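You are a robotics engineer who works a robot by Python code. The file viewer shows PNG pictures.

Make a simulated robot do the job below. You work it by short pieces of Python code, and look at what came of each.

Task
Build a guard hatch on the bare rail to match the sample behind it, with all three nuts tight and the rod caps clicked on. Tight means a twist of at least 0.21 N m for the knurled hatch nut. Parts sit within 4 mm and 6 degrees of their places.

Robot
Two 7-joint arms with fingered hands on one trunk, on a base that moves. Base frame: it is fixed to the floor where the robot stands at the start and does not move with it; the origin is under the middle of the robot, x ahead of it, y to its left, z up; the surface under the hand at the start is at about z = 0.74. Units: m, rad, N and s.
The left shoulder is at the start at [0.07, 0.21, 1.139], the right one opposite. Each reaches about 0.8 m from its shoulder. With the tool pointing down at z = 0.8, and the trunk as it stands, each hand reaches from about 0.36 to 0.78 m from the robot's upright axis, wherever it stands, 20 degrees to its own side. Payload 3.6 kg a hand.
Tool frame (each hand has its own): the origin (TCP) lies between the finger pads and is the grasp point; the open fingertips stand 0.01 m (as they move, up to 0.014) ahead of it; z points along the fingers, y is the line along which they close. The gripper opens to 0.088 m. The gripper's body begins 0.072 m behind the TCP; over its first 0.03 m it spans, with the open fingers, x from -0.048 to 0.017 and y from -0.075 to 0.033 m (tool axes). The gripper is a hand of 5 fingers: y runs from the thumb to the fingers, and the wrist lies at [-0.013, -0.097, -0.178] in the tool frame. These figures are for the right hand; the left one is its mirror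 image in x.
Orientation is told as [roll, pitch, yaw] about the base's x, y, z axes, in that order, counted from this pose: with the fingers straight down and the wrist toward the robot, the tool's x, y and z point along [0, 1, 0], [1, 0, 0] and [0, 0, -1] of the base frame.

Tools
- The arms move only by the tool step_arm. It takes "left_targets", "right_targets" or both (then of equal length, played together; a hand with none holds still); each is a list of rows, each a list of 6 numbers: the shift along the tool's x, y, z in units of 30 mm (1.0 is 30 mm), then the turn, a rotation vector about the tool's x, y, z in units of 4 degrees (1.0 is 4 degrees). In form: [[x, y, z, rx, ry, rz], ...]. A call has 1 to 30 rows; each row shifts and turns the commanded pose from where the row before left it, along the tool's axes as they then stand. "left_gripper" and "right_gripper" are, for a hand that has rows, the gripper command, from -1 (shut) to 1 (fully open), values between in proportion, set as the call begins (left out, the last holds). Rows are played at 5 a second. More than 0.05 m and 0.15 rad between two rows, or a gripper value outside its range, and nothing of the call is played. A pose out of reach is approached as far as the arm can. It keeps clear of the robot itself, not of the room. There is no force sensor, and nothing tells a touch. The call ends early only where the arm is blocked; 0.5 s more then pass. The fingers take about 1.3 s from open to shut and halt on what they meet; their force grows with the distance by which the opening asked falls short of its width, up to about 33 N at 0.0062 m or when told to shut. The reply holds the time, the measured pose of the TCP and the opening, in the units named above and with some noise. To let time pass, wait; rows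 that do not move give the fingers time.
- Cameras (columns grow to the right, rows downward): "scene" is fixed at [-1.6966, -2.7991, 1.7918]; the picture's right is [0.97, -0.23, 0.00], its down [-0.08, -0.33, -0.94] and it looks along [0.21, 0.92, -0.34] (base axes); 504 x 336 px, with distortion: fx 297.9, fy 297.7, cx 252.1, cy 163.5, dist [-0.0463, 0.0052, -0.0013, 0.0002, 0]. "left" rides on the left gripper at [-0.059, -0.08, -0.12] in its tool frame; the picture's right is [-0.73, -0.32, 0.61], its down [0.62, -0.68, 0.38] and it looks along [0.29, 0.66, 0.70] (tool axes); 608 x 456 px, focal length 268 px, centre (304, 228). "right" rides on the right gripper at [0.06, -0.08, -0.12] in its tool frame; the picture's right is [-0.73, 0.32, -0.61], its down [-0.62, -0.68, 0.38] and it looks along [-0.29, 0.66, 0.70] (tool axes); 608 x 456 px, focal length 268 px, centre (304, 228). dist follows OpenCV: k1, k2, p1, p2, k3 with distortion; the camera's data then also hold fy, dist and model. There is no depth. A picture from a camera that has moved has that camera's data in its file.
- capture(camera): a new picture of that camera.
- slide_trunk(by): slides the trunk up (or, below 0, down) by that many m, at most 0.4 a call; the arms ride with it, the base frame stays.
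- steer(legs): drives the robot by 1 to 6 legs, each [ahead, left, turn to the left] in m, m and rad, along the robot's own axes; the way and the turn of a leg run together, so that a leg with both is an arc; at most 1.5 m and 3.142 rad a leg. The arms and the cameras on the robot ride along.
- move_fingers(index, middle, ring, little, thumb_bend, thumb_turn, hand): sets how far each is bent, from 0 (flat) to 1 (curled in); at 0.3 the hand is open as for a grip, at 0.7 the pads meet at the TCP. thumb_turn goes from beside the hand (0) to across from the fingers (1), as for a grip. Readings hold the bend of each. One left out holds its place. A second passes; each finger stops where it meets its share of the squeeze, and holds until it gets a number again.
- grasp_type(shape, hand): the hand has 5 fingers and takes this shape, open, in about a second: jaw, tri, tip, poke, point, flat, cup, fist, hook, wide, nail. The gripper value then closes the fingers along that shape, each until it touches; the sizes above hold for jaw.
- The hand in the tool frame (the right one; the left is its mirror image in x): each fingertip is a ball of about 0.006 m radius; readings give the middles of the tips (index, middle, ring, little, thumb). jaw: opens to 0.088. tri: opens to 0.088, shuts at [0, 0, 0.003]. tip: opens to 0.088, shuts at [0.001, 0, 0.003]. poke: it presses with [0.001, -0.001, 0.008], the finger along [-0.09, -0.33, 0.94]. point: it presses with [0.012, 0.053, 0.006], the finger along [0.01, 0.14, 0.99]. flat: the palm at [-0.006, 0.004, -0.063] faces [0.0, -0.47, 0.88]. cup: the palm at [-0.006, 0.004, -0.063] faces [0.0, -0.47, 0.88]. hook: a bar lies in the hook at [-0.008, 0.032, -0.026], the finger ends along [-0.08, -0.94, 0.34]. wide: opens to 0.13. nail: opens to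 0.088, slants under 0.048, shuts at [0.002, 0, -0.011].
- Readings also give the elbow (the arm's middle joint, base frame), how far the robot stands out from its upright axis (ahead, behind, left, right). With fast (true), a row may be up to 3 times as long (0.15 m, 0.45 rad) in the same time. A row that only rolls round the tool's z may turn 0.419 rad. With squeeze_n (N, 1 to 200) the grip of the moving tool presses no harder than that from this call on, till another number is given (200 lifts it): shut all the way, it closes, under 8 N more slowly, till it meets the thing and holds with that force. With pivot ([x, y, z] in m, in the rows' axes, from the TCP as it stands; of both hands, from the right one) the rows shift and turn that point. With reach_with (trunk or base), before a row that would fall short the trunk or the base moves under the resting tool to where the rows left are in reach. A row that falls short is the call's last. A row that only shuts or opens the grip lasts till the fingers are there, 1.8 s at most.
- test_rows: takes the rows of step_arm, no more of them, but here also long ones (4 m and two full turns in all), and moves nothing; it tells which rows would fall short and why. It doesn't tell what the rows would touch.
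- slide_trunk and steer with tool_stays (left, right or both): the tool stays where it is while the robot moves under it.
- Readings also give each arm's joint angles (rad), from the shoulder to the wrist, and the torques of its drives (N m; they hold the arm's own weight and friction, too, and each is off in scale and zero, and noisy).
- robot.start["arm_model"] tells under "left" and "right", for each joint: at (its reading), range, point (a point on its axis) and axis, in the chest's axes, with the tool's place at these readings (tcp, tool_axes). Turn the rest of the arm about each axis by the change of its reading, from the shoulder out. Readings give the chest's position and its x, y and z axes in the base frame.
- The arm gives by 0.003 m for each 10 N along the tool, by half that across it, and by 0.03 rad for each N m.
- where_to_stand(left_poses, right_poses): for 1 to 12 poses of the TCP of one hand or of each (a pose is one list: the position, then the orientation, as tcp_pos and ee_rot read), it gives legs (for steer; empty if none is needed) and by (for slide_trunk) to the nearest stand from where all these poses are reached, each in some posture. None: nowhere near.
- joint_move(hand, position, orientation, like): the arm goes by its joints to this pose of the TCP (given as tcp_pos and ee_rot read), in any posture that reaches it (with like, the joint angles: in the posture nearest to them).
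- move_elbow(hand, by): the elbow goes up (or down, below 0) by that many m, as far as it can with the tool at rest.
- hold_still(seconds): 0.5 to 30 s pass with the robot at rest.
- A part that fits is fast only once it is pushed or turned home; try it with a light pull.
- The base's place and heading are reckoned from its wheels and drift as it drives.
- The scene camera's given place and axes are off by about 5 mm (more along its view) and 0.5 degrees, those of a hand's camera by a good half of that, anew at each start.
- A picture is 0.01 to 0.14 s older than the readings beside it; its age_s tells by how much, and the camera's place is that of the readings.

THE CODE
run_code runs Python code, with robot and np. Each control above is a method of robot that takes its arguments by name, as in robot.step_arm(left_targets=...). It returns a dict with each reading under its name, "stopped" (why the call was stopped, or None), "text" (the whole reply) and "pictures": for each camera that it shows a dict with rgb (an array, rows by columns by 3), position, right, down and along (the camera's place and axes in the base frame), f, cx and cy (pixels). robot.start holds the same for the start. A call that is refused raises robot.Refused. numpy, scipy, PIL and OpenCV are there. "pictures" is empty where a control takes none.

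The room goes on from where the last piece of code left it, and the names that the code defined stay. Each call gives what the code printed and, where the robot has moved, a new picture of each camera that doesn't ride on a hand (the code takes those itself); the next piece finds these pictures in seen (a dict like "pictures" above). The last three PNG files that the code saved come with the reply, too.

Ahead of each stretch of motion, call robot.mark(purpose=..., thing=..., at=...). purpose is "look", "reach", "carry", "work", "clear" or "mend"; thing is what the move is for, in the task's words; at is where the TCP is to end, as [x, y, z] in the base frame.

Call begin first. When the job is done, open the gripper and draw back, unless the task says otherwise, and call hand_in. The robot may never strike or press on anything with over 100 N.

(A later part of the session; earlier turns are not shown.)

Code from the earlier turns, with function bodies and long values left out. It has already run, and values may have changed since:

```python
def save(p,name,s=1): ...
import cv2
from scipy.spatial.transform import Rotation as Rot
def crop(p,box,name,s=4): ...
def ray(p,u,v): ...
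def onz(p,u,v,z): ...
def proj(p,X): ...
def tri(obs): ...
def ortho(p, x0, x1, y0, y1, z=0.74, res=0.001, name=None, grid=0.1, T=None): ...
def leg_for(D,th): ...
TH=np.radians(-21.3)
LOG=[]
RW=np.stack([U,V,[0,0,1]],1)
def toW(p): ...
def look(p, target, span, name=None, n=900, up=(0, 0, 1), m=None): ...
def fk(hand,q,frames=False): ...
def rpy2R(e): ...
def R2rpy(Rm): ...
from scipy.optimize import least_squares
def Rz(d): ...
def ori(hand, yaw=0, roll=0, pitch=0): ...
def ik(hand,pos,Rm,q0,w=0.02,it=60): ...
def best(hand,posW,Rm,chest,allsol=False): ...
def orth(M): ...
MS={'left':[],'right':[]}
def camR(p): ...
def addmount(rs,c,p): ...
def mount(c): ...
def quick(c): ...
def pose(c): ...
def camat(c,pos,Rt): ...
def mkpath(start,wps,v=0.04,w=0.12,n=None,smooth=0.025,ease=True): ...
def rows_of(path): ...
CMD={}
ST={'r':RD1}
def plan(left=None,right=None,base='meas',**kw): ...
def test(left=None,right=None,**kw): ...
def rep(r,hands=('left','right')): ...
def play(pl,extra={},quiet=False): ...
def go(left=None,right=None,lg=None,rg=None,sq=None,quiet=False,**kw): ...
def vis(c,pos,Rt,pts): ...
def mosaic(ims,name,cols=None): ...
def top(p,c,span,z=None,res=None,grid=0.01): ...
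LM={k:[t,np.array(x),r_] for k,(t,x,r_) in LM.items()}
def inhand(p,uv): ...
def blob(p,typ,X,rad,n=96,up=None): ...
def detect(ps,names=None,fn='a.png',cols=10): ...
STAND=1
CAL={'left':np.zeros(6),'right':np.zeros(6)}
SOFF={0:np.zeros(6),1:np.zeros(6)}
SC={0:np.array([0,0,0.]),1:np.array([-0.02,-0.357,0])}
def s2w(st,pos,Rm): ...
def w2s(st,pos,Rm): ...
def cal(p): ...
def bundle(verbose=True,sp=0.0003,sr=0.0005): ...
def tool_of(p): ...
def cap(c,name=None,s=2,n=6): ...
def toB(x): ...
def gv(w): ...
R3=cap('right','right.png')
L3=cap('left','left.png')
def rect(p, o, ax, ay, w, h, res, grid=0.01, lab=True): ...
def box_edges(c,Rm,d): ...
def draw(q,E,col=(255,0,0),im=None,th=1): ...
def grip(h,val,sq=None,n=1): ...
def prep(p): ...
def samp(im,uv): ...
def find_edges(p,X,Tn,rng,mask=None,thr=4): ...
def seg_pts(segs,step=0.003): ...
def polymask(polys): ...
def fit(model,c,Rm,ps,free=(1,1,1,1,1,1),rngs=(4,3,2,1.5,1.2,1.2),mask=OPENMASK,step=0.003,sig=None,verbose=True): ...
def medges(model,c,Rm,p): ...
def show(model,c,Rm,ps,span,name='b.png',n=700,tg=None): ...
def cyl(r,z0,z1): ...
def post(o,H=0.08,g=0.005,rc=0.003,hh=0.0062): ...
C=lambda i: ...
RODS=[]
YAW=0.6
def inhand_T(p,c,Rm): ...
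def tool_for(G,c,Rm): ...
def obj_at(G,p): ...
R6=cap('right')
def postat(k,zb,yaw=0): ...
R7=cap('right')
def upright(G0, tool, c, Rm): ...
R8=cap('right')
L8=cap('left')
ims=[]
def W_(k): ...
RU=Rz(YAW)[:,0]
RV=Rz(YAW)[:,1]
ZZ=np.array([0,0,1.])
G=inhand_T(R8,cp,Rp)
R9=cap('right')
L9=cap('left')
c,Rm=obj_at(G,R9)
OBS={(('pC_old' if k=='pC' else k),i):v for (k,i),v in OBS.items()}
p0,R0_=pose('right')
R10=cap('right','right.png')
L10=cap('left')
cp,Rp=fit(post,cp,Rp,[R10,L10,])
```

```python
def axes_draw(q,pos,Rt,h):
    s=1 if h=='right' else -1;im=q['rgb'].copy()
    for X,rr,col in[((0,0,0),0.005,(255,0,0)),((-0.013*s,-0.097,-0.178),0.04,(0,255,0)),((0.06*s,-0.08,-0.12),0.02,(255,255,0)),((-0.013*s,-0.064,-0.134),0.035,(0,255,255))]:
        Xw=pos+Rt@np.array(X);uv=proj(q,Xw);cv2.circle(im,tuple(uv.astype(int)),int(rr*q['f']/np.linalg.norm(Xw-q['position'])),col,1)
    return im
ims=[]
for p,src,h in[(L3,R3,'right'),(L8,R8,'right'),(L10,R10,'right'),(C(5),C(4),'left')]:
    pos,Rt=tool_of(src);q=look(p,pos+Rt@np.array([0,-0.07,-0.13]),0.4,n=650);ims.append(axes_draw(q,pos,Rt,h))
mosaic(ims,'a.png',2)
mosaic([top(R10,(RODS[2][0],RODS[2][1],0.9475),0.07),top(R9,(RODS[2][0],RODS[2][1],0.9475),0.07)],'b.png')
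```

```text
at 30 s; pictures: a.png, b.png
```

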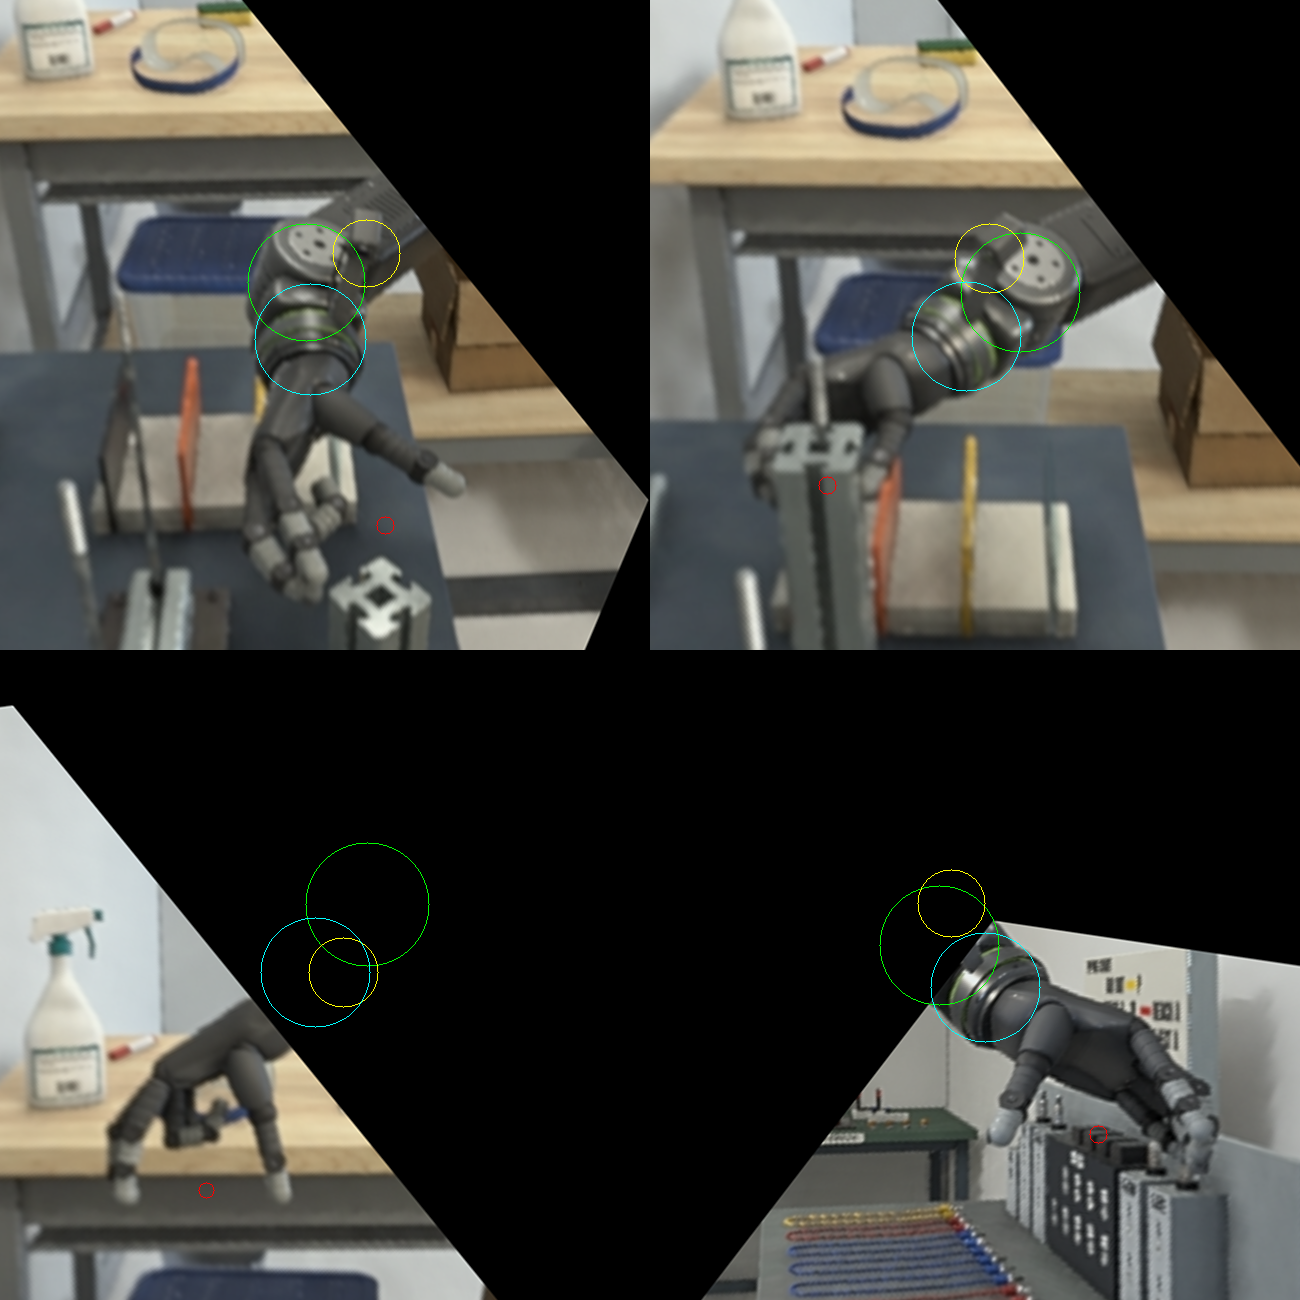

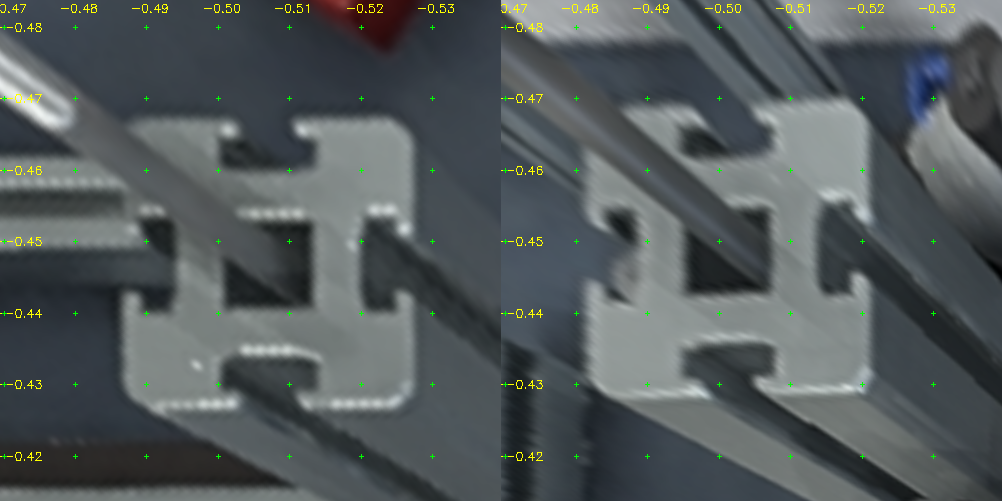

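```python
LM['pB'][1]=np.array([0.798,-0.222,0.899])
O=detect([R10,L10,R6,R7,R8,R9],['capA','capB','sc1','sc2','sc3','nB','redh','redb','blueh','pA','pB'])
for (k,i),uv in O.items(): print(k,i,np.round(proj(C(i),LM[k][1])-uv,2))
show(post,cp,Rp,[R10,L10],0.24,n=700)
mosaic([top(L10,(RODS[2][0],RODS[2][1],0.9475),0.07),top(L9,(RODS[2][0],RODS[2][1],0.9475),0.07)],'c.png')
```

```text
capA 12 [-0.34 -0.01]
capA 14 [-0.28  0.34]
capA 16 [-0.37 -0.08]
capA 18 [0.   0.73]
capB 21 [-0.26  0.45]
capB 12 [-0.64 -0.48]
capB 14 [-0.69 -0.19]
sc1 20 [-0.57 -0.27]
sc1 21 [-0.4   0.51]
sc1 14 [0.37 1.2 ]
sc1 16 [0.08 1.2 ]
sc1 18 [0.76 1.84]
sc2 20 [-0.91 -0.27]
sc2 21 [-0.25  0.53]
sc2 12 [-0.16 -0.64]
sc2 14 [-0.77 -0.19]
sc3 20 [-1.47 -0.26]
sc3 21 [-0.42  0.39]
nB 20 [-0.51 -1.23]
nB 18 [-2.68  7.04]
redh 20 [-0.57 -0.6 ]
redh 21 [-0.35  0.46]
redh 12 [-0.38 -0.21]
redh 14 [-0.45  0.02]
redb 20 [-0.49 -0.57]
redb 21 [-0.28  0.15]
redb 12 [5.89 4.51]
redb 14 [ 7.13 -2.41]
blueh 20 [-0.47 -0.54]
pA 20 [-1.67 -2.4 ]
pA 14 [-2.71  5.77]
pA 16 [0.93 0.92]
pA 18 [-2.39  1.26]
pB 20 [ 0.17 -0.12]
pB 16 [-1.19 -8.11]
pB 18 [-0.12 -6.72]
at 30 s; pictures: a.png, b.png, c.png
```

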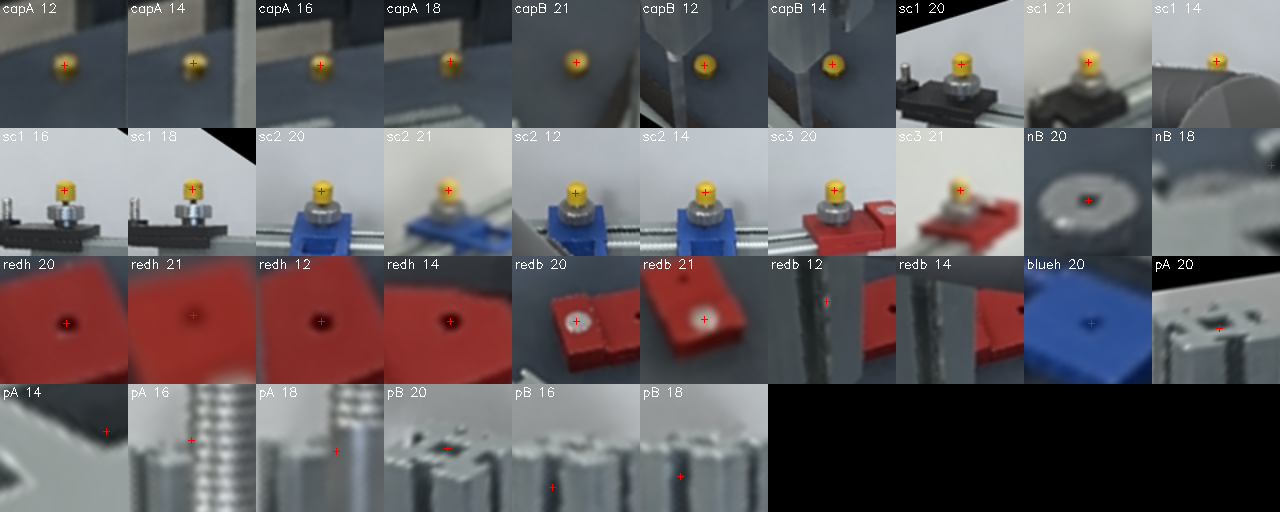

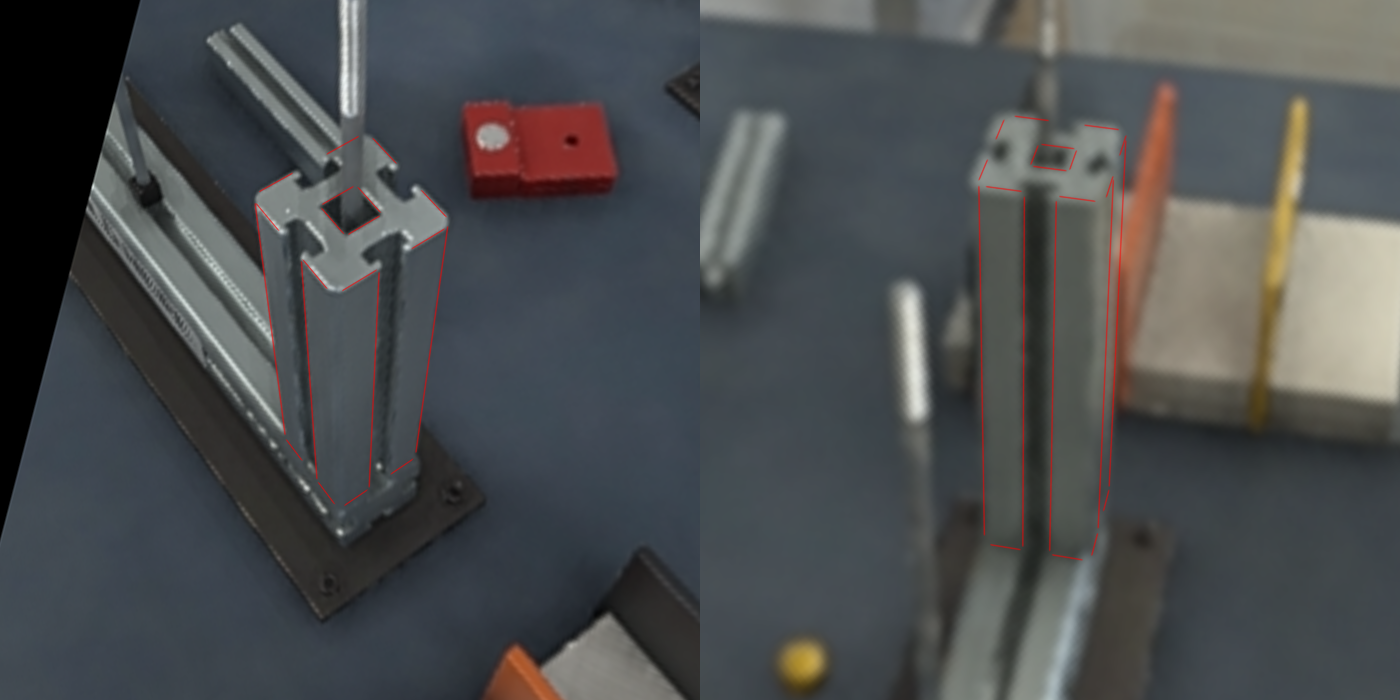

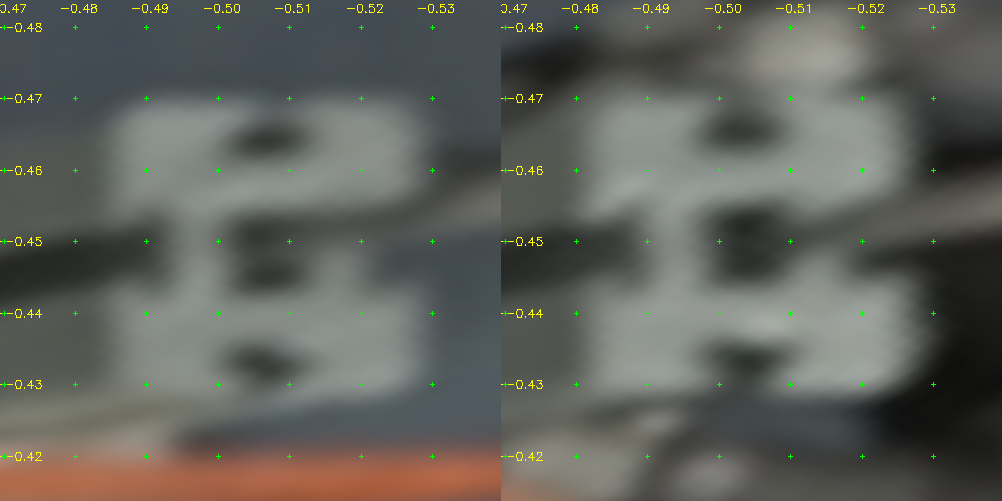

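```python
good=[('capA',12),('capA',14),('capA',16),('capB',21),('capB',12),('capB',14),('sc1',20),('sc1',21),('sc1',16),('sc1',18),('sc2',20),('sc2',21),('sc2',12),('sc2',14),('sc3',20),('sc3',21),('redh',20),('redh',21),('redh',12),('redh',14),('redb',20),('redb',21),('blueh',20),('pB',20)]
OBS.update({k:O[k] for k in good})
print(onz(R10,297/2,676/2,0.75),onz(R10,358/2,590/2,0.75),onz(C(4),531/2,771/2,0.75),onz(C(4),571/2,848/2,0.75),onz(R10,416/2,343/2,0.75))
LM['s3n']=['d',onz(R10,297/2,676/2,0.75),0.006];LM['s3f']=['d',onz(R10,358/2,590/2,0.75),0.006]
LM['s1f']=['d',onz(C(4),531/2,771/2,0.75),0.006];LM['s1n']=['d',onz(C(4),571/2,848/2,0.75),0.006]
O=detect([C(i) for i in(1,2,3,4,5,16,18,20,21)],['s3n','s3f','s1f','s1n'])
```

```text
[ 0.4138 -0.5387  0.75  ] [ 0.4822 -0.5368  0.75  ] [ 0.4758 -0.1535  0.75  ] [ 0.4091 -0.1546  0.75  ] [ 0.7395 -0.4259  0.75  ]
at 30 s; pictures: a.png
```

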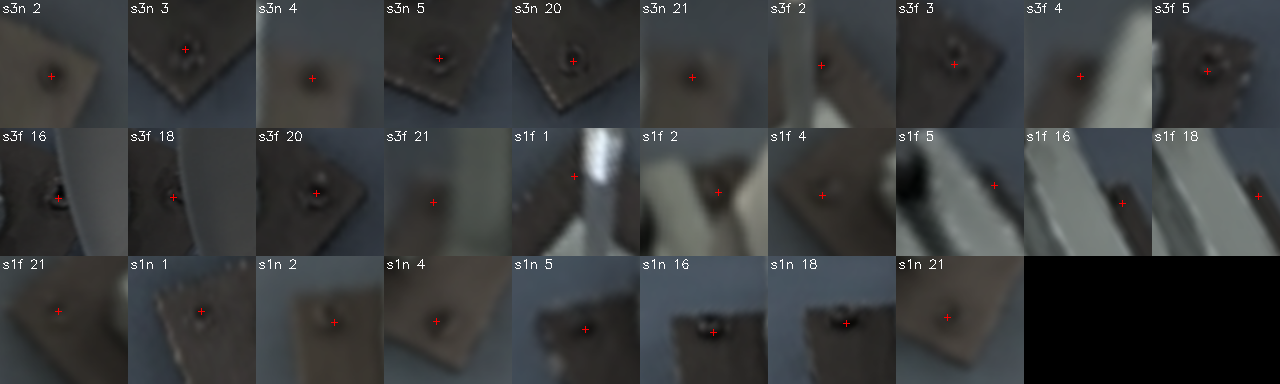

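```python
for k in['s3n','s3f','s1f','s1n']: LM.pop(k)
bundle(2,sp=0.0001,sr=0.0001)
bundle(2,sp=0.0005,sr=0.002)
for c in['left','right']:
    t=np.array([m[0] for m in MS[c]]);M=mount(c)[1];rv=np.array([Rot.from_matrix(M.T@m[1]).as_rotvec() for m in MS[c]])
    print(c,len(t),t.mean(0),t.std(0)*1e3,rv.std(0)*1e3)
for i in (4,7,9,11,13,15,17,19,21):
    p=LOG[i];print(i,p['position'],p['along'],[np.round(blob(C(i),'y',LM[k][1],0.016)[0]-proj(C(i),LM[k][1]),2) for k in('sc1','capB')])
```

```text
left [ 1.8 -5.2 -2.3 -2.   1.8  4.9] +- [0.9 0.9 0.5 1.2 1.5 1. ]
right [ 0.9  3.   3.8  1.9 -4.  -2.8] +- [0.4 0.6 0.4 0.7 0.7 0.5]
stand 0 [-1.3 -5.9 -0.1 -0.   0.2  4.8]
blueh [ 0.8143 -0.3353  0.7562] [1.2 0.7 1.2]
capA [0.7357 0.1496 0.7519] [0.8 1.  0.7]
capB [ 0.5268 -0.4469  0.7501] [0.7 0.4 0.7]
capC [0.293  0.1128 0.7534] [0.8 3.5 1.7]
nA [ 0.8089 -0.0043  0.7596] [1.7 0.8 2.1]
nB [ 0.7006 -0.1131  0.7585] [0.9 0.7 1.1]
nC [ 0.3055 -0.2485  0.7542] [0.7 0.8 1.3]
pA [ 0.7749 -0.0836  0.9024] [1.3 0.7 1.3]
pB [ 0.7951 -0.2239  0.8999] [1.1 0.8 0.8]
pC_old [ 0.3079 -0.3941  0.9001] [0.6 0.5 0.5]
redb [ 0.618  -0.3956  0.7619] [0.7 0.4 0.6]
redh [ 0.6543 -0.4184  0.7563] [0.7 0.4 0.6]
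sc1 [ 0.7763 -0.4529  1.0231] [0.8 0.3 0.3]
sc2 [ 0.7778 -0.6128  1.0225] [0.9 0.3 0.4]
sc3 [ 0.7781 -0.773   1.0228] [1.1 0.5 0.6]
rms px 0.23449721975015086
bad [('pC_old', 9, array([-0.5, -0.9])), ('sc1', 18, array([0.7, 0.6]))]
left [ 1.8 -3.6 -2.4 -0.1  0.7  4.9] +- [1.1 1.5 1.  1.9 2.  1.6]
right [ 0.9  2.5  4.   0.6 -4.5 -1.7] +- [0.9 1.2 1.  1.3 1.5 1.3]
stand 0 [-0.6 -5.1  0.   0.   0.   4.7]
blueh [ 0.8135 -0.3346  0.7569] [2.1 1.  1.6]
capA [0.7361 0.1514 0.7512] [2.  1.7 1.8]
capB [ 0.5266 -0.4462  0.7499] [1.5 0.7 1.1]
capC [0.293  0.118  0.7511] [1.9 4.5 2.7]
nA [ 0.8105 -0.0029  0.7574] [2.6 1.4 2.8]
nB [ 0.7011 -0.1117  0.7574] [1.9 1.1 1.8]
nC [ 0.3054 -0.2476  0.7553] [1.5 1.  1.7]
pA [ 0.7758 -0.0826  0.9011] [2.2 1.1 1.9]
pB [ 0.7945 -0.2234  0.9008] [2.  1.  1.2]
pC_old [ 0.3081 -0.3931  0.8998] [1.4 0.8 0.9]
redb [ 0.6176 -0.3947  0.7623] [1.6 0.8 1.1]
redh [ 0.654  -0.4176  0.7566] [1.6 0.8 1.2]
sc1 [ 0.7766 -0.4523  1.0226] [1.7 0.7 0.8]
sc2 [ 0.7776 -0.6122  1.0224] [1.8 0.8 0.9]
sc3 [ 0.7777 -0.7721  1.0226] [2.  1.1 1.1]
rms px 0.08558386276087362
bad []
left 12 [-0.0601 -0.0804 -0.121 ] [0.9941 0.7186 0.5967] [0.9865 1.58   0.841 ]
right 12 [ 0.0599 -0.0789 -0.1202] [1.102  0.5941 0.6644] [1.5038 0.7854 1.6126]
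4 [ 0.3536 -0.0486  1.2739] [ 0.5473 -0.5034 -0.6686] [array([-0.38,  0.17]), array([-0.07,  0.07])]
7 [ 0.3536 -0.048   1.2741] [ 0.5459 -0.5038 -0.6695] [array([-0.43, -0.17]), array([-0.34, -0.1 ])]
9 [ 0.3527 -0.0483  1.2734] [ 0.5447 -0.5059 -0.6689] [array([0.51, 0.21]), array([0.53, 0.38])]
11 [ 0.3526 -0.0483  1.2734] [ 0.5449 -0.5058 -0.6689] [array([0.5 , 0.27]), array([0.45, 0.37])]
13 [ 0.3528 -0.0488  1.2735] [ 0.5448 -0.5056 -0.6691] [array([0.5 , 0.11]), array([0.33, 0.32])]
15 [ 0.3544 -0.0491  1.2745] [ 0.5448 -0.5049 -0.6696] [array([ 0.01, -0.53]), array([ 0.04, -0.32])]
17 [ 0.3544 -0.0491  1.2745] [ 0.5449 -0.5048 -0.6695] [array([ 0.02, -0.49]), array([ 0.15, -0.32])]
19 [ 0.3538 -0.0489  1.2745] [ 0.5452 -0.505  -0.6692] [array([-0.03, -0.33]), array([ 0.08, -0.38])]
21 [ 0.3544 -0.0491  1.2745] [ 0.5448 -0.5049 -0.6696] [array([ 0.05, -0.51]), array([ 0.05, -0.42])]
at 30 s; pictures: none, as the robot has not moved
```

```python
import inspect
def cal(p):
    if p.get('calib'): p=p['raw']
    Cm=camR(p);d=CAL[p['cam']]+p.get('E',0);pos=p['position']+Cm@d[:3];Cm=Cm@Rot.from_rotvec(d[3:]).as_matrix()
    pos,Cm=s2w(p.get('stand',STAND),pos,Cm)
    q=dict(p);q.update(position=pos,right=Cm[:,0],down=Cm[:,1],along=Cm[:,2],calib=True,raw=p);return q
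def tool_of(p):
    if not p.get('calib'): p=cal(p)
    t,M=mount(p['cam']);d=CAL[p['cam']];t=t+M@d[:3];M=M@Rot.from_rotvec(d[3:]).as_matrix()
    Rt=camR(p)@M.T;return p['position']-Rt@t,Rt
def bundle(verbose=True,sp=0.0005,sr=0.0015):
    names=sorted({k for k,i in OBS});names=[k for k in names if sum(1 for kk,i in OBS if kk==k)>1]
    ids=sorted({i for k,i in OBS if k in names});sts=[s for s in SOFF if s!=1]
    by={i:[(names.index(k),OBS[(k,j)]) for k,j in OBS if j==i and k in names] for i in ids}
    byi={i:np.array([a for a,b in by[i]]) for i in ids};byu={i:np.array([b for a,b in by[i]]) for i in ids}
    raw={i:(LOG[i]['position'],camR(LOG[i])) for i in ids}
    x0=np.r_[CAL['left'],CAL['right'],np.concatenate([SOFF[s] for s in sts]),np.concatenate([LM[k][1] for k in names]),np.concatenate([LOG[i].get('E',np.zeros(6)) for i in ids])]
    ns=len(sts);nl=len(names)
    def res(x,full=False):
        CAL['left']=x[:6];CAL['right']=x[6:12]
        for j,s in enumerate(sts): SOFF[s]=x[12+6*j:18+6*j]
        X=x[12+6*ns:12+6*ns+3*nl].reshape(-1,3);E=x[12+6*ns+3*nl:].reshape(-1,6);out=[];det={}
        Dd=np.array([CAL[LOG[i]['cam']] for i in ids])+E;RR=Rot.from_rotvec(Dd[:,3:]).as_matrix();QQ={s:Rot.from_rotvec(SOFF[s][3:]).as_matrix() for s in SOFF}
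        for j,i in enumerate(ids):
            pos,Cm=raw[i];st=LOG[i]['stand'];pos=QQ[st]@(pos+Cm@Dd[j,:3]-SC[st])+SC[st]+SOFF[st][:3];Cm=QQ[st]@Cm@RR[j]
            Y=(X[byi[i]]-pos)@Cm;e=Y[:,:2]/Y[:,2:]*267.8+[304,228]-byu[i];out.append(e.ravel()/0.2);det[i]=e
        if full: return det,E
        e=np.concatenate(out);e=np.sign(e)*np.sqrt(2*2*(np.sqrt(1+e*e/2)-1))
        pr=[x[:12]/np.tile([.003]*3+[.005]*3,2),x[12:12+6*ns]/np.tile([.01,.01,.0002,.0004,.0004,.01],ns),(E/([sp]*3+[sr]*3)).ravel()]
        return np.r_[e,np.concatenate(pr)]
    s=least_squares(res,x0,x_scale=1e-3,max_nfev=8);det,E=res(s.x,True)
    X=s.x[12+6*ns:12+6*ns+3*nl].reshape(-1,3);sd=np.sqrt(np.diag(np.linalg.inv(s.jac.T@s.jac)))
    for j,k in enumerate(names): LM[k][1]=X[j].copy()
    for j,i in enumerate(ids): LOG[i]['E']=E[j].copy()
    if verbose:
        for j,h in enumerate(['left','right']): print(h,np.round(CAL[h]*1e3,1),'+-',np.round(sd[6*j:6*j+6]*1e3,1))
        for j,st in enumerate(sts): print('stand',st,np.round(SOFF[st]*1e3,1))
        if verbose>1:
            for j,k in enumerate(names): print(k,X[j],np.round(sd[12+6*ns+3*j:15+6*ns+3*j]*1e3,1))
        al=np.concatenate([det[i] for i in ids]);print('rms px',np.sqrt((al**2).mean()),'E std',np.round(E.std(0)*1e3,1))
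        print('bad',[(names[a],i,np.round(e,1)) for i in ids for a,e in zip(byi[i],det[i]) if np.abs(e).max()>0.7])
bundle(1)
def fitrods(views):
    for k in range(3):
        c,_=fit(cyl(0.003,views[k][1],1.015),RODS[k],np.eye(3),[C(i) for i in views[k][0]],free=(1,1,0,0,0,0),step=0.004,rngs=(3,2,1.5,1.2));RODS[k]=c
fitrods([((1,2,4,5,6,8,12,14,16),0.81),((1,2,4,5,6,12,14,16,20),0.81),((2,3,4,16,18,20),0.975)])
cp,Rp=fit(post,(RODS[2][0],RODS[2][1],0.868),Rz(0.5),[C(20),C(21)]);print('bottom',cp-Rp[:,2]*0.08,'top',cp+Rp[:,2]*0.08)
cp,Rp=fit(post,(RODS[2][0],RODS[2][1],0.868),Rz(0.5),[C(20),C(21)],free=(1,1,1,0,0,1))
cA,RA=fit(post,(0.7775,-0.0806,0.82),Rz(-15.7),[C(0),C(1),C(5),C(20)],free=(1,1,1,0,0,1))
cB,RB=fit(post,(0.795,-0.222,0.82),Rz(12),[C(1),C(3),C(5),C(20)],free=(1,1,1,0,0,1))
```

```text
left [ 1.8 -3.8 -2.3 -0.2  0.7  5.1] +- [1.  1.3 0.9 1.6 1.7 1.3]
right [ 1.   2.6  4.   0.8 -4.7 -1.6] +- [0.8 1.1 0.9 1.1 1.3 1.1]
stand 0 [-0.6 -5.2  0.   0.   0.   4.7]
rms px 0.08221872528883475 E std [0.2 0.2 0.3 0.9 0.7 0.6]
bad []
fit [ 0.4446 -0.1854  0.    ] rpy [0. 0. 0.] n [94, 78, 20, 86, 69, 91, 80, 88, 86] med px 0.22
fit [ 0.4461 -0.3445  0.    ] rpy [0. 0. 0.] n [100, 101, 80, 88, 47, 94, 74, 71, 22] med px 0.29
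fit [ 0.4474 -0.5052  0.    ] rpy [0. 0. 0.] n [11, 15, 16, 9, 8, 18] med px 0.19
fit [ 0.4461 -0.5055  0.8687] rpy [0.36 0.07 0.05] n [230, 252] med px 0.27
bottom [ 0.446  -0.505   0.7887] top [ 0.4462 -0.506   0.9487]
fit [ 0.4465 -0.5054  0.8679] rpy [ 0.    0.   -0.92] n [229, 268] med px 0.34
fit [ 0.7756 -0.0826  0.8207] rpy [  0.     0.   -15.79] n [216, 239, 242, 278] med px 0.2
fit [ 0.7952 -0.2234  0.8205] rpy [ 0.    0.   12.55] n [278, 197, 231, 249] med px 0.25
at 30 s; pictures: none, as the robot has not moved
```

```python
def testlong(h,wps,shift=(0,0,0),step=0.06):
    st=pose(h);sh=np.array(shift,float)
    path=[st]+[(np.array(w[0],float)-sh,w[1]) for w in wps]
    r=robot.test_rows(**{h+'_targets':rows_of(path)});print(r['text'].split('\n'+h+' fingertips')[0])
oL=lambda y,r_,p=0:ori('left',y,r_,p)
oR=lambda y,r_,p=0:ori('right',y,r_,p)
for sh in[(0.105,0,0),(0.105,0,-0.06),(0.09,0,-0.1)]:
    print(sh)
    testlong('left',[((0.776,-0.083,0.96),oL(74,75)),((0.776,-0.083,0.876),oL(74,75)),((0.74,-0.083,1.15),oL(60,75)),((0.446,-0.3445,1.18),oL(0,75)),((0.446,-0.3445,1.05),oL(0,75)),((0.446,-0.3445,0.923),oL(0,75)),((0.446,-0.30,1.1),oL(0,75))],sh)
    testlong('left',[((0.795,-0.223,0.96),oL(12.5,75)),((0.795,-0.223,0.876),oL(12.5,75)),((0.74,-0.2,1.15),oL(10,75)),((0.446,-0.185,1.18),oL(0,75)),((0.446,-0.185,1.05),oL(0,75)),((0.446,-0.185,0.923),oL(0,75))],sh)
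```

```text
(0.105, 0, 0)
left hand would fall short: row 4, 5, 6, 7 (row 4: joint 4 at its end (1 is at the shoulder); short by 0.112 m and 0.297 rad; the last pose is in reach with the trunk moved by -0.15 m; with reach_with the robot looks for a place from which the rows are in reach)
left hand would fall short: row 5, 6 (row 5: joint 4 at its end (1 is at the shoulder); short by 0.098 m and 0.0 rad; another posture of the arm reaches the last pose; with reach_with the robot looks for a place from which the rows are in reach)
(0.105, 0, -0.06)
left hand would fall short: row 4, 5, 6, 7 (row 4: joint 4 at its end (1 is at the shoulder); short by 0.014 m and 0.035 rad; the last pose is in reach with the trunk moved by -0.1 m; with reach_with the robot looks for a place from which the rows are in reach)
left hand would fall short: row 5, 6 (row 5: joint 4 at its end (1 is at the shoulder); short by 0.033 m and 0.0 rad; another posture of the arm reaches the last pose; with reach_with the robot looks for a place from which the rows are in reach)
(0.09, 0, -0.1)
left hand would fall short: row 5, 6, 7 (row 5: joint 4 at its end (1 is at the shoulder); short by 0.075 m and 0.0 rad; the last pose is in reach with the trunk moved by -0.05 m; with reach_with the robot looks for a place from which the rows are in reach)
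every row is in reach
at 30 s; pictures: scene
```

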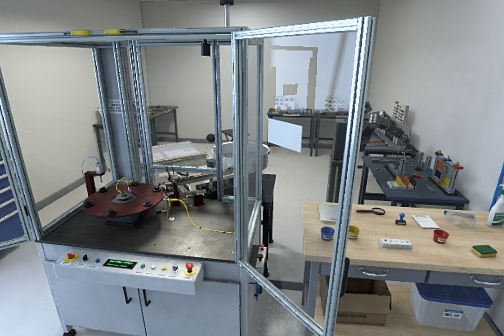

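```python
for z in(0.2,0.3,0.4): print(z,[onz(C(5),u_/2,v_/2,z)[:2]-[-0.02,-0.357] for u_,v_ in[(470,858),(395,905),(552,908)]])
S=toW(robot.capture(camera='scene')['pictures']['scene'])
im=rect(S,(0,0.16,0),(1,0,0),(0,0,1),(0.0,1.0),(0.2,0.9),0.0015,grid=0.05)
im2=rect(S,(0,-0.84,0),(1,0,0),(0,0,1),(0.0,1.0),(0.2,0.9),0.0015,grid=0.05)
mosaic([im,im2],'a.png')
mosaic([C(6)['rgb'],C(8)['rgb'],C(5)['rgb'],C(16)['rgb']],'b.png',2)
for sh in[(0.105,0.15,0),(0.095,0.15,0)]:
    print(sh)
    testlong('left',[((0.776,-0.083,0.96),oL(74,75)),((0.776,-0.083,0.876),oL(74,75)),((0.74,-0.083,1.15),oL(60,75)),((0.446,-0.3445,1.18),oL(0,75)),((0.446,-0.3445,1.05),oL(0,75)),((0.446,-0.3445,0.923),oL(0,75)),((0.47,-0.29,1.1),oL(0,75)),((0.795,-0.223,0.96),oL(12.5,75)),((0.795,-0.223,0.876),oL(12.5,75)),((0.74,-0.2,1.15),oL(10,75))],sh)
```

```text
0.2 [array([0.1983, 0.1876]), array([0.0855, 0.242 ]), array([0.2322, 0.035 ])]
0.3 [array([0.2063, 0.1448]), array([0.1046, 0.1938]), array([0.2369, 0.0072])]
0.4 [array([0.2143, 0.1019]), array([0.1236, 0.1457]), array([ 0.2416, -0.0207])]
(0.105, 0.15, 0)
left hand would fall short: row 4, 5, 6 (row 4: the arm would meet the robot's body; short by 0.327 m and 0.873 rad; another posture of the arm reaches the last pose; with reach_with the robot looks for a place from which the rows are in reach)
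(0.095, 0.15, 0)
every row is in reach
at 30 s; pictures: scene, a.png, b.png
```

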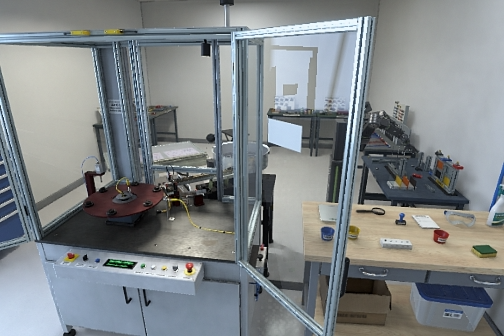

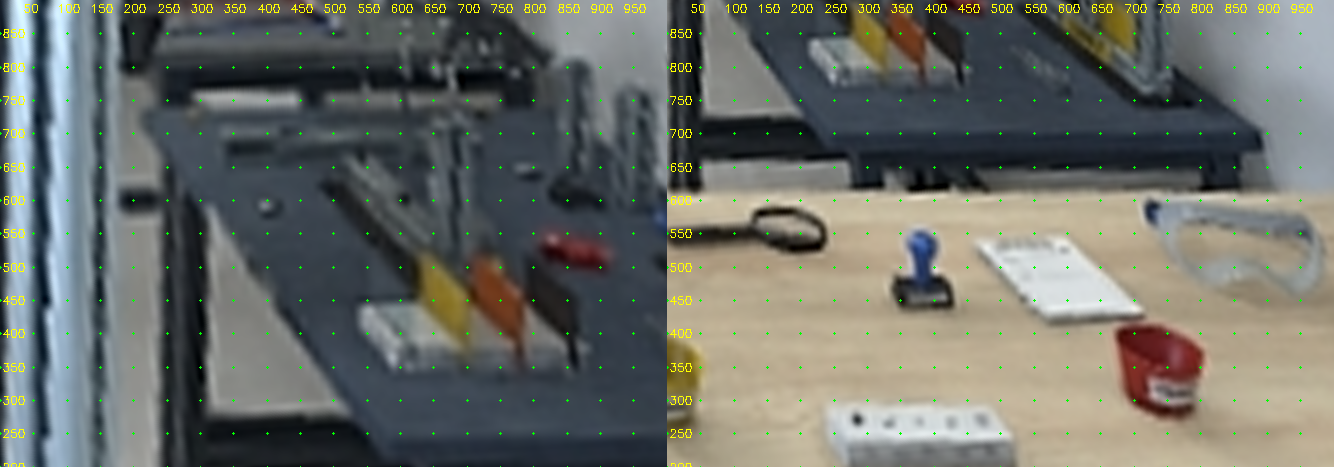

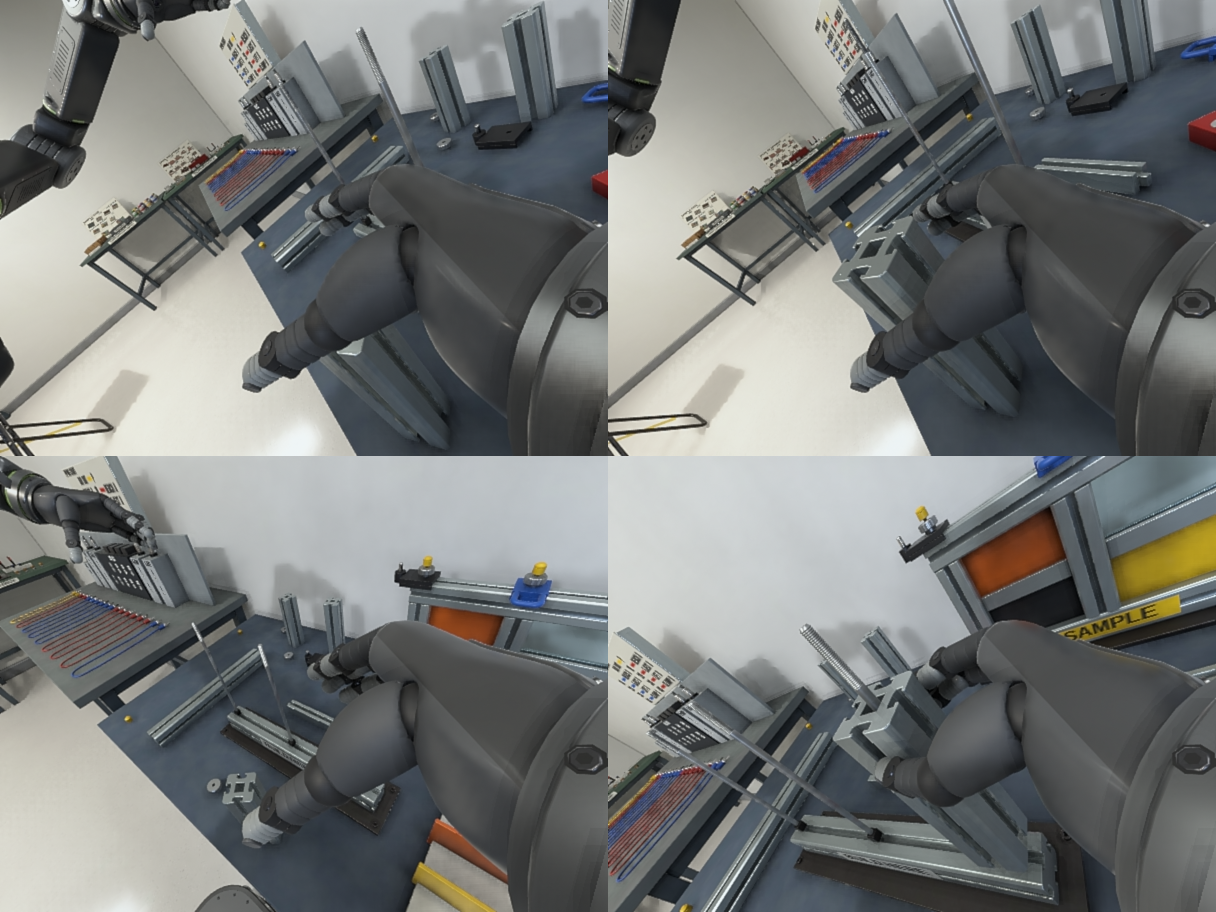

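```python
def newstand(r):
    global STAND
    prev=STAND;STAND=max(SOFF)+1;x,y,h=r['robot x, y, heading'];SC[STAND]=RW.T@np.array([x,y,0.])
    pos,Q=s2w(prev,SC[STAND],np.eye(3));SOFF[STAND]=np.r_[pos-SC[STAND],Rot.from_matrix(Q).as_rotvec()]
    CMD.clear();print('stand',STAND,SC[STAND],h-TH)
robot.mark(purpose='reach',thing='far post',at=toB((0.776,-0.083,0.877)))
r=robot.steer(legs=[[0.09,0.15,0]],tool_stays='right');newstand(r);rep(r)
r=robot.grasp_type(shape='tri',hand='left')
pl=test(left=[((0.62,-0.02,1.10),oL(35,65)),((0.765,-0.08,0.99),oL(74.2,75))],v=0.035)
```

```text
stand 2 [ 0.068  -0.2028  0.    ] 0.0007551306747922149
left [0.5081 0.0282 1.1502]  w 0.0877 q [ 2.02  1.46 -1.67  1.96  2.3  -0.98  0.49] tq [ 6.3 -3.4  4.7 -1.   0.4  0.7 -0.1]
right [ 0.4204 -0.6613  1.0483]  w 0.0773 q [ 0.77  2.2  -0.94  2.    2.47 -0.74 -0.26] tq [ 0.8  8.2  6.6 -2.1  0.2  0.1  0.3]
t 34.5 stopped None chest [ 0.0709 -0.2055  1.14  ]
15 rows; every row is in reach
left fingertips at the last pose, as now bent (base frame): [[0.717, -0.315, 0.998], [0.715, -0.313, 0.984], [0.643, -0.33, 0.982], [0.638, -0.326, 0.973], [0.655, -0.393, 0.991]]
at 35 s; pictures: scene
```

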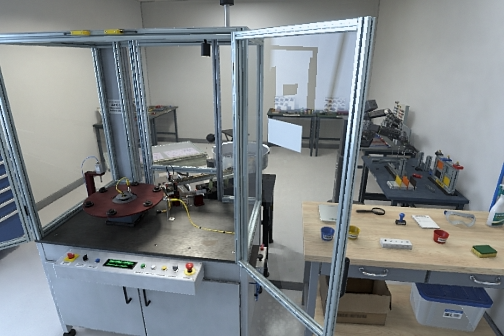

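```python
La=cap('left','left.png');Ra=cap('right')
O=detect([La,Ra],['capA','capB','sc1','sc2','sc3','nB','nA','nC','redh','redb','blueh','pA','pB'])
for (k,i),uv in O.items(): print(k,i,np.round(proj(C(i),LM[k][1])-uv,2))
# collision model
HS=[((-0.013,-0.097,-0.178),0.046,'wrist'),((-0.013,-0.064,-0.134),0.037,'ring'),((0.06,-0.087,-0.128),0.021,'cam'),((0.035,-0.08,-0.135),0.018,'cam'),
((-0.013,-0.038,-0.098),0.028,'palm'),((0.0,-0.01,-0.085),0.019,'palm'),((-0.028,-0.01,-0.085),0.019,'palm'),((0.003,0.014,-0.065),0.014,'kn'),((-0.033,0.012,-0.068),0.014,'kn'),((0.003,-0.03,-0.06),0.015,'th')]
OB={}
def setbox(n,c,d,yaw=0): OB[n]=(np.array(c,float),np.array(d,float)/2,Rz(yaw))
for k in range(3): setbox('rod%d'%(k+1),(RODS[k][0],RODS[k][1],0.9),(0.006,0.006,0.25))
setbox('rail',(0.446,-0.3445,0.764),(0.04,0.364,0.048),0.5);setbox('post3',(RODS[2][0],RODS[2][1],0.868),(0.04,0.04,0.16))
setbox('sample',(0.778,-0.612,0.865),(0.045,0.365,0.25));setbox('sampletop',(0.77,-0.612,1.01),(0.08,0.46,0.05));setbox('wall',(0.93,-0.3,1.0),(0.1,3,2));setbox('table',(0.56,-0.34,0.72),(0.64,1.1,0.04))
setbox('postA',(0.7756,-0.0826,0.82),(0.04,0.04,0.16),-15.8);setbox('postB',(0.795,-0.2234,0.82),(0.04,0.04,0.16),12.5)
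setbox('rack',(0.415,-0.672,0.775),(0.21,0.14,0.07));setbox('toprail',(0.49,-0.03,0.76),(0.365,0.04,0.04));setbox('other',(0.6,0.8,0.8),(0.7,1.05,0.08))
def chestW(r=None):
    r=r or ST['r'];return s2w(STAND,RW.T@np.array(r['chest position']),RW.T@orth(np.array(r['chest axes']).T))
def spheres(h,q,ch=None,width=0.088):
    cp_,cR=ch or chestW();p,Rt,pts,axs=fk(h,q,True);s=np.array([1 if h=='right' else -1,1,1]);X=[];r_=[];nm=[]
    fing=[((x,width/2+0.004,z),0.009,'fing') for x in(0.006,-0.008) for z in(-0.003,-0.025)]+[((0,-width/2-0.005,z),0.009,'thumb') for z in(-0.003,-0.025)]
    for c,rr,n in HS+fing: X.append(p+Rt@(np.array(c)*s));r_.append(rr);nm.append(n)
    for t in np.linspace(0,0.9,9): X.append(pts[3]+(pts[5]-pts[3])*t);r_.append(0.048);nm.append('fore')
    for t in np.linspace(0,0.9,6): X.append(pts[1]+(pts[3]-pts[1])*t);r_.append(0.055);nm.append('upper')
    return np.array(X)@cR.T+cp_,np.array(r_),nm
def clear(h,q,ch=None,skip=(),width=0.088):
    X,r_,nm=spheres(h,q,ch,width);out=[]
    for n,(c,d,Q) in OB.items():
        if n in skip: continue
        e=np.abs((X-c)@Q)-d;dd=np.linalg.norm(np.maximum(e,0),axis=1)+np.minimum(e.max(1),0)-r_
        if n=='table': dd[[x in('fing','thumb') for x in nm]]=1
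        j=dd.argmin();out.append((round(float(dd[j]),3),n,nm[j]))
    return sorted(out)
def sim(h,path,q=None,ch=None,skip=(),every=3,width=0.088,w=0.004):
    q=np.array(ST['r'][h+'_joint angles']) if q is None else q;cp_,cR=ch or chestW();worst={}
    for i,(p,Rm) in enumerate(path):
        q,err,mg,pts=ik(h,cR.T@(p-cp_),cR.T@Rm,q,w=w,it=8);cl=clear(h,q,(cp_,cR),skip,width)
        for d,n,m in cl:
            if d<worst.get(n,(1,))[0]: worst[n]=(d,m,i)
        if every and(i%every==0 or i==len(path)-1): print(i,p.round(3),'q',q.round(2),'err %.3f'%err,'elbow',(cR@pts[3]+cp_).round(2),cl[0])
    print('worst',sorted([(v,k) for k,v in worst.items()])[:4]);return q
pl=plan(left=[((0.62,-0.02,1.10),oL(35,65)),((0.765,-0.08,0.99),oL(74.2,75)),((0.773,-0.082,0.877),oL(74.2,75))],v=0.035)
sim('left',pl['left'])
```

```text
capB 22 [ 0.42 -0.03]
sc1 22 [0.45 0.58]
sc1 23 [-0.49  0.68]
sc2 22 [0.19 0.66]
sc2 23 [-0.47  0.83]
sc3 22 [0.43 0.56]
sc3 23 [-0.44  1.12]
nB 23 [-1.15 -0.04]
nA 23 [-2.54 -4.15]
nC 22 [ 0.45 -0.66]
redh 22 [0.54 0.2 ]
redh 23 [-0.58  0.59]
redb 22 [0.61 0.25]
redb 23 [-0.76  0.78]
blueh 22 [0.79 0.48]
blueh 23 [-0.26  0.64]
pA 23 [-2.32 -1.47]
pB 22 [0.62 0.36]
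pB 23 [-0.82  0.5 ]
0 [0.508 0.028 1.15 ] q [ 1.99  1.45 -1.64  1.96  2.3  -0.98  0.49] err 0.000 elbow [0.2  0.31 1.16] (0.25, 'rod1', 'thumb')
3 [0.54  0.015 1.136] q [ 1.89  1.47 -1.62  2.07  2.02 -0.72  0.83] err 0.000 elbow [0.2  0.31 1.16] (0.224, 'rod1', 'thumb')
6 [ 0.582 -0.004  1.117] q [ 1.81  1.41 -1.64  2.2   1.23 -0.57  1.72] err 0.000 elbow [0.22 0.3  1.16] (0.2, 'rod1', 'thumb')
9 [ 0.629 -0.024  1.092] q [ 1.59  1.21 -1.54  2.23  0.52 -0.86  2.51] err 0.000 elbow [0.27 0.28 1.14] (0.195, 'rod1', 'thumb')
12 [ 0.698 -0.052  1.041] q [ 1.28  0.84 -1.39  2.02  0.1  -1.26  2.78] err 0.000 elbow [0.36 0.22 1.08] (0.121, 'rod1', 'wrist')
15 [ 0.76  -0.078  0.982] q [ 1.    0.43 -1.16  1.58 -0.29 -1.41  2.81] err 0.004 elbow [0.39 0.11 0.99] (0.07, 'postA', 'fing')
18 [ 0.772 -0.082  0.888] q [ 0.74  0.26 -0.95  1.32 -0.6  -1.18  2.84] err 0.000 elbow [0.36 0.06 0.93] (0.019, 'postA', 'fing')
19 [ 0.773 -0.082  0.877] q [ 0.69  0.22 -0.88  1.29 -0.67 -1.13  2.82] err 0.000 elbow [0.35 0.05 0.92] (0.019, 'postA', 'fing')
worst [((0.019, 'fing', 18), 'postA'), ((0.072, 'thumb', 18), 'postB'), ((0.075, 'kn', 19), 'toprail'), ((0.076, 'fore', 19), 'rod1')]
at 35 s; pictures: left.png, a.png
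```

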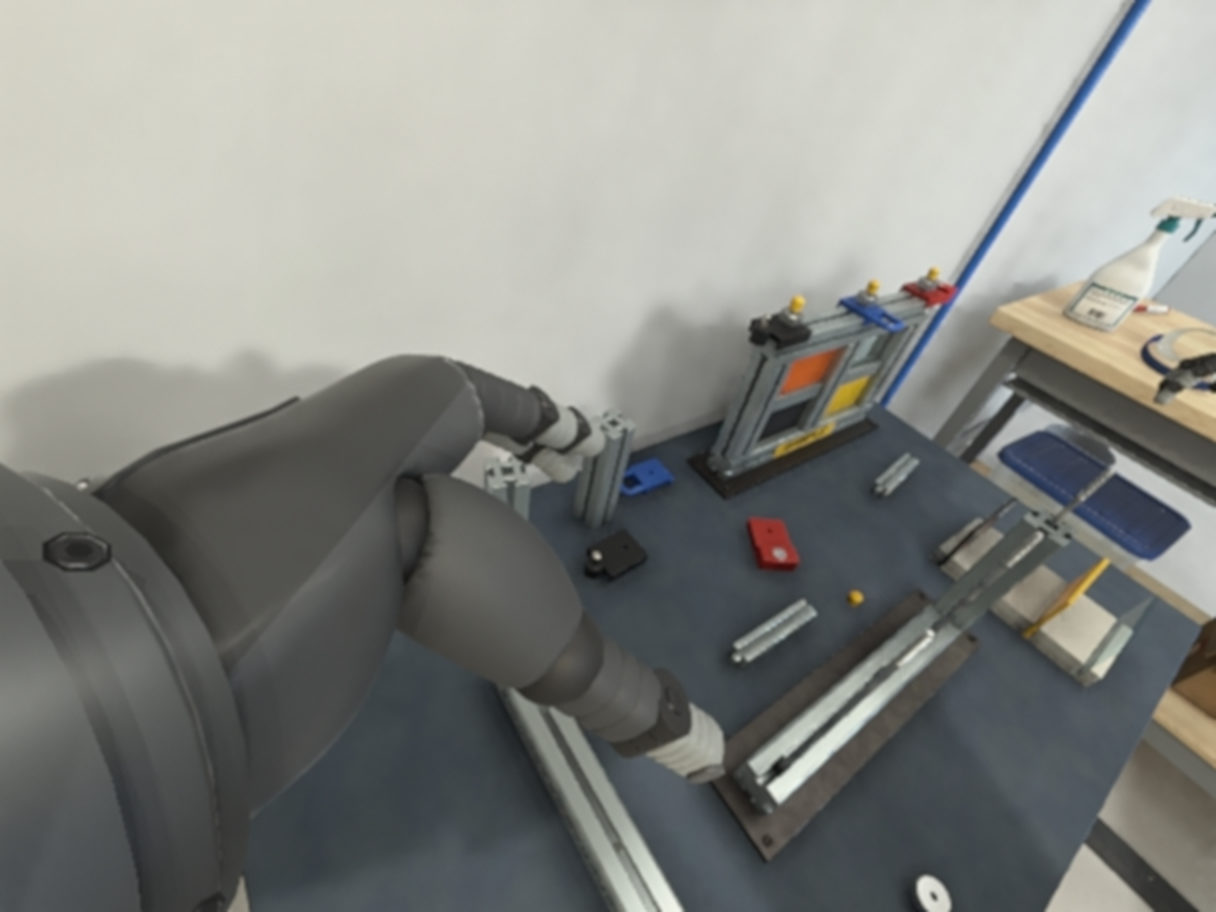

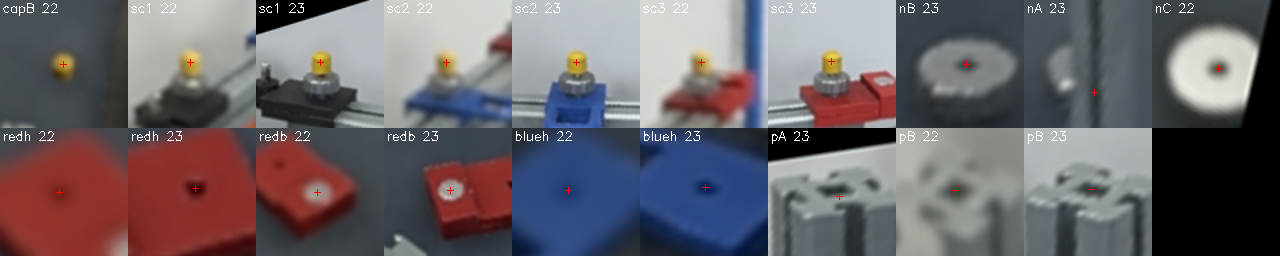

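```python
for k in[('nA',23),('pA',23),('nB',23)]: O.pop(k)
OBS.update(O);bundle(1)
wp=[((0.66,-0.03,1.05),oL(35,68)),((0.772,-0.082,0.945),oL(74.2,75))]
pl=test(left=wp+[((0.773,-0.082,0.877),oL(74.2,75))],v=0.035)
```

```text
left [ 2.  -3.4 -2.5  0.2 -0.   4.8] +- [1.  1.3 0.9 1.5 1.6 1.3]
right [ 1.   2.6  3.8  0.8 -5.1 -1.8] +- [0.7 1.  0.9 1.1 1.2 1. ]
stand 0 [-0.4 -4.7  0.  -0.  -0.1  4.6]
stand 2 [-0.5 -0.3 -0.1  0.1  0.3 -1.6]
rms px 0.08729845201544026 E std [0.2 0.2 0.3 0.9 0.7 0.6]
bad []
17 rows; every row is in reach
left fingertips at the last pose, as now bent (base frame): [[0.724, -0.319, 0.885], [0.722, -0.316, 0.871], [0.65, -0.334, 0.869], [0.645, -0.33, 0.861], [0.662, -0.396, 0.878]]
at 35 s; pictures: scene
```

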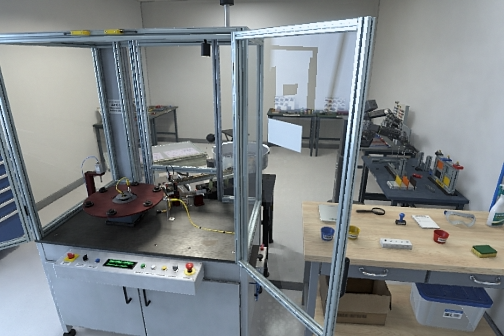

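```python
go(left=wp,v=0.035)
print('elbow',RW.T@np.array(ST['r']['left_elbow']),clear('left',ST['r']['left_joint angles'])[:3])
La=cap('left','left.png');Ra=cap('right')
cA,RA=fit(post,cA,RA,[La],free=(1,1,0,0,0,1));c2,R2_=fit(post,cA,RA,[La,Ra],free=(1,1,0,0,0,1))
show(post,cA,RA,[La,Ra],0.25)
```

```text
left [ 0.7731 -0.0811  0.9448]  err mm [ 1.1  0.9 -0.2] deg [ 0.01  0.21 -0.11] w 0.0865 q [ 0.92  0.38 -1.13  1.47 -0.38 -1.34  2.84] tq [12.7  1.9  3.7  2.1 -0.3  0.2 -0.1]
t 39.7 stopped None chest [ 0.0716 -0.2064  1.1405]
elbow [0.3827 0.0947 0.9728] [(0.04, 'postA', 'fing'), (0.087, 'postB', 'thumb'), (0.087, 'rod1', 'fore')]
fit [ 0.7753 -0.0817  0.8207] rpy [  0.     0.   -16.17] n [190] med px 0.17
fit [ 0.7786 -0.081   0.8207] rpy [  0.     0.   -16.19] n [115, 294] med px 0.28
at 40 s; pictures: scene, left.png, b.png
```

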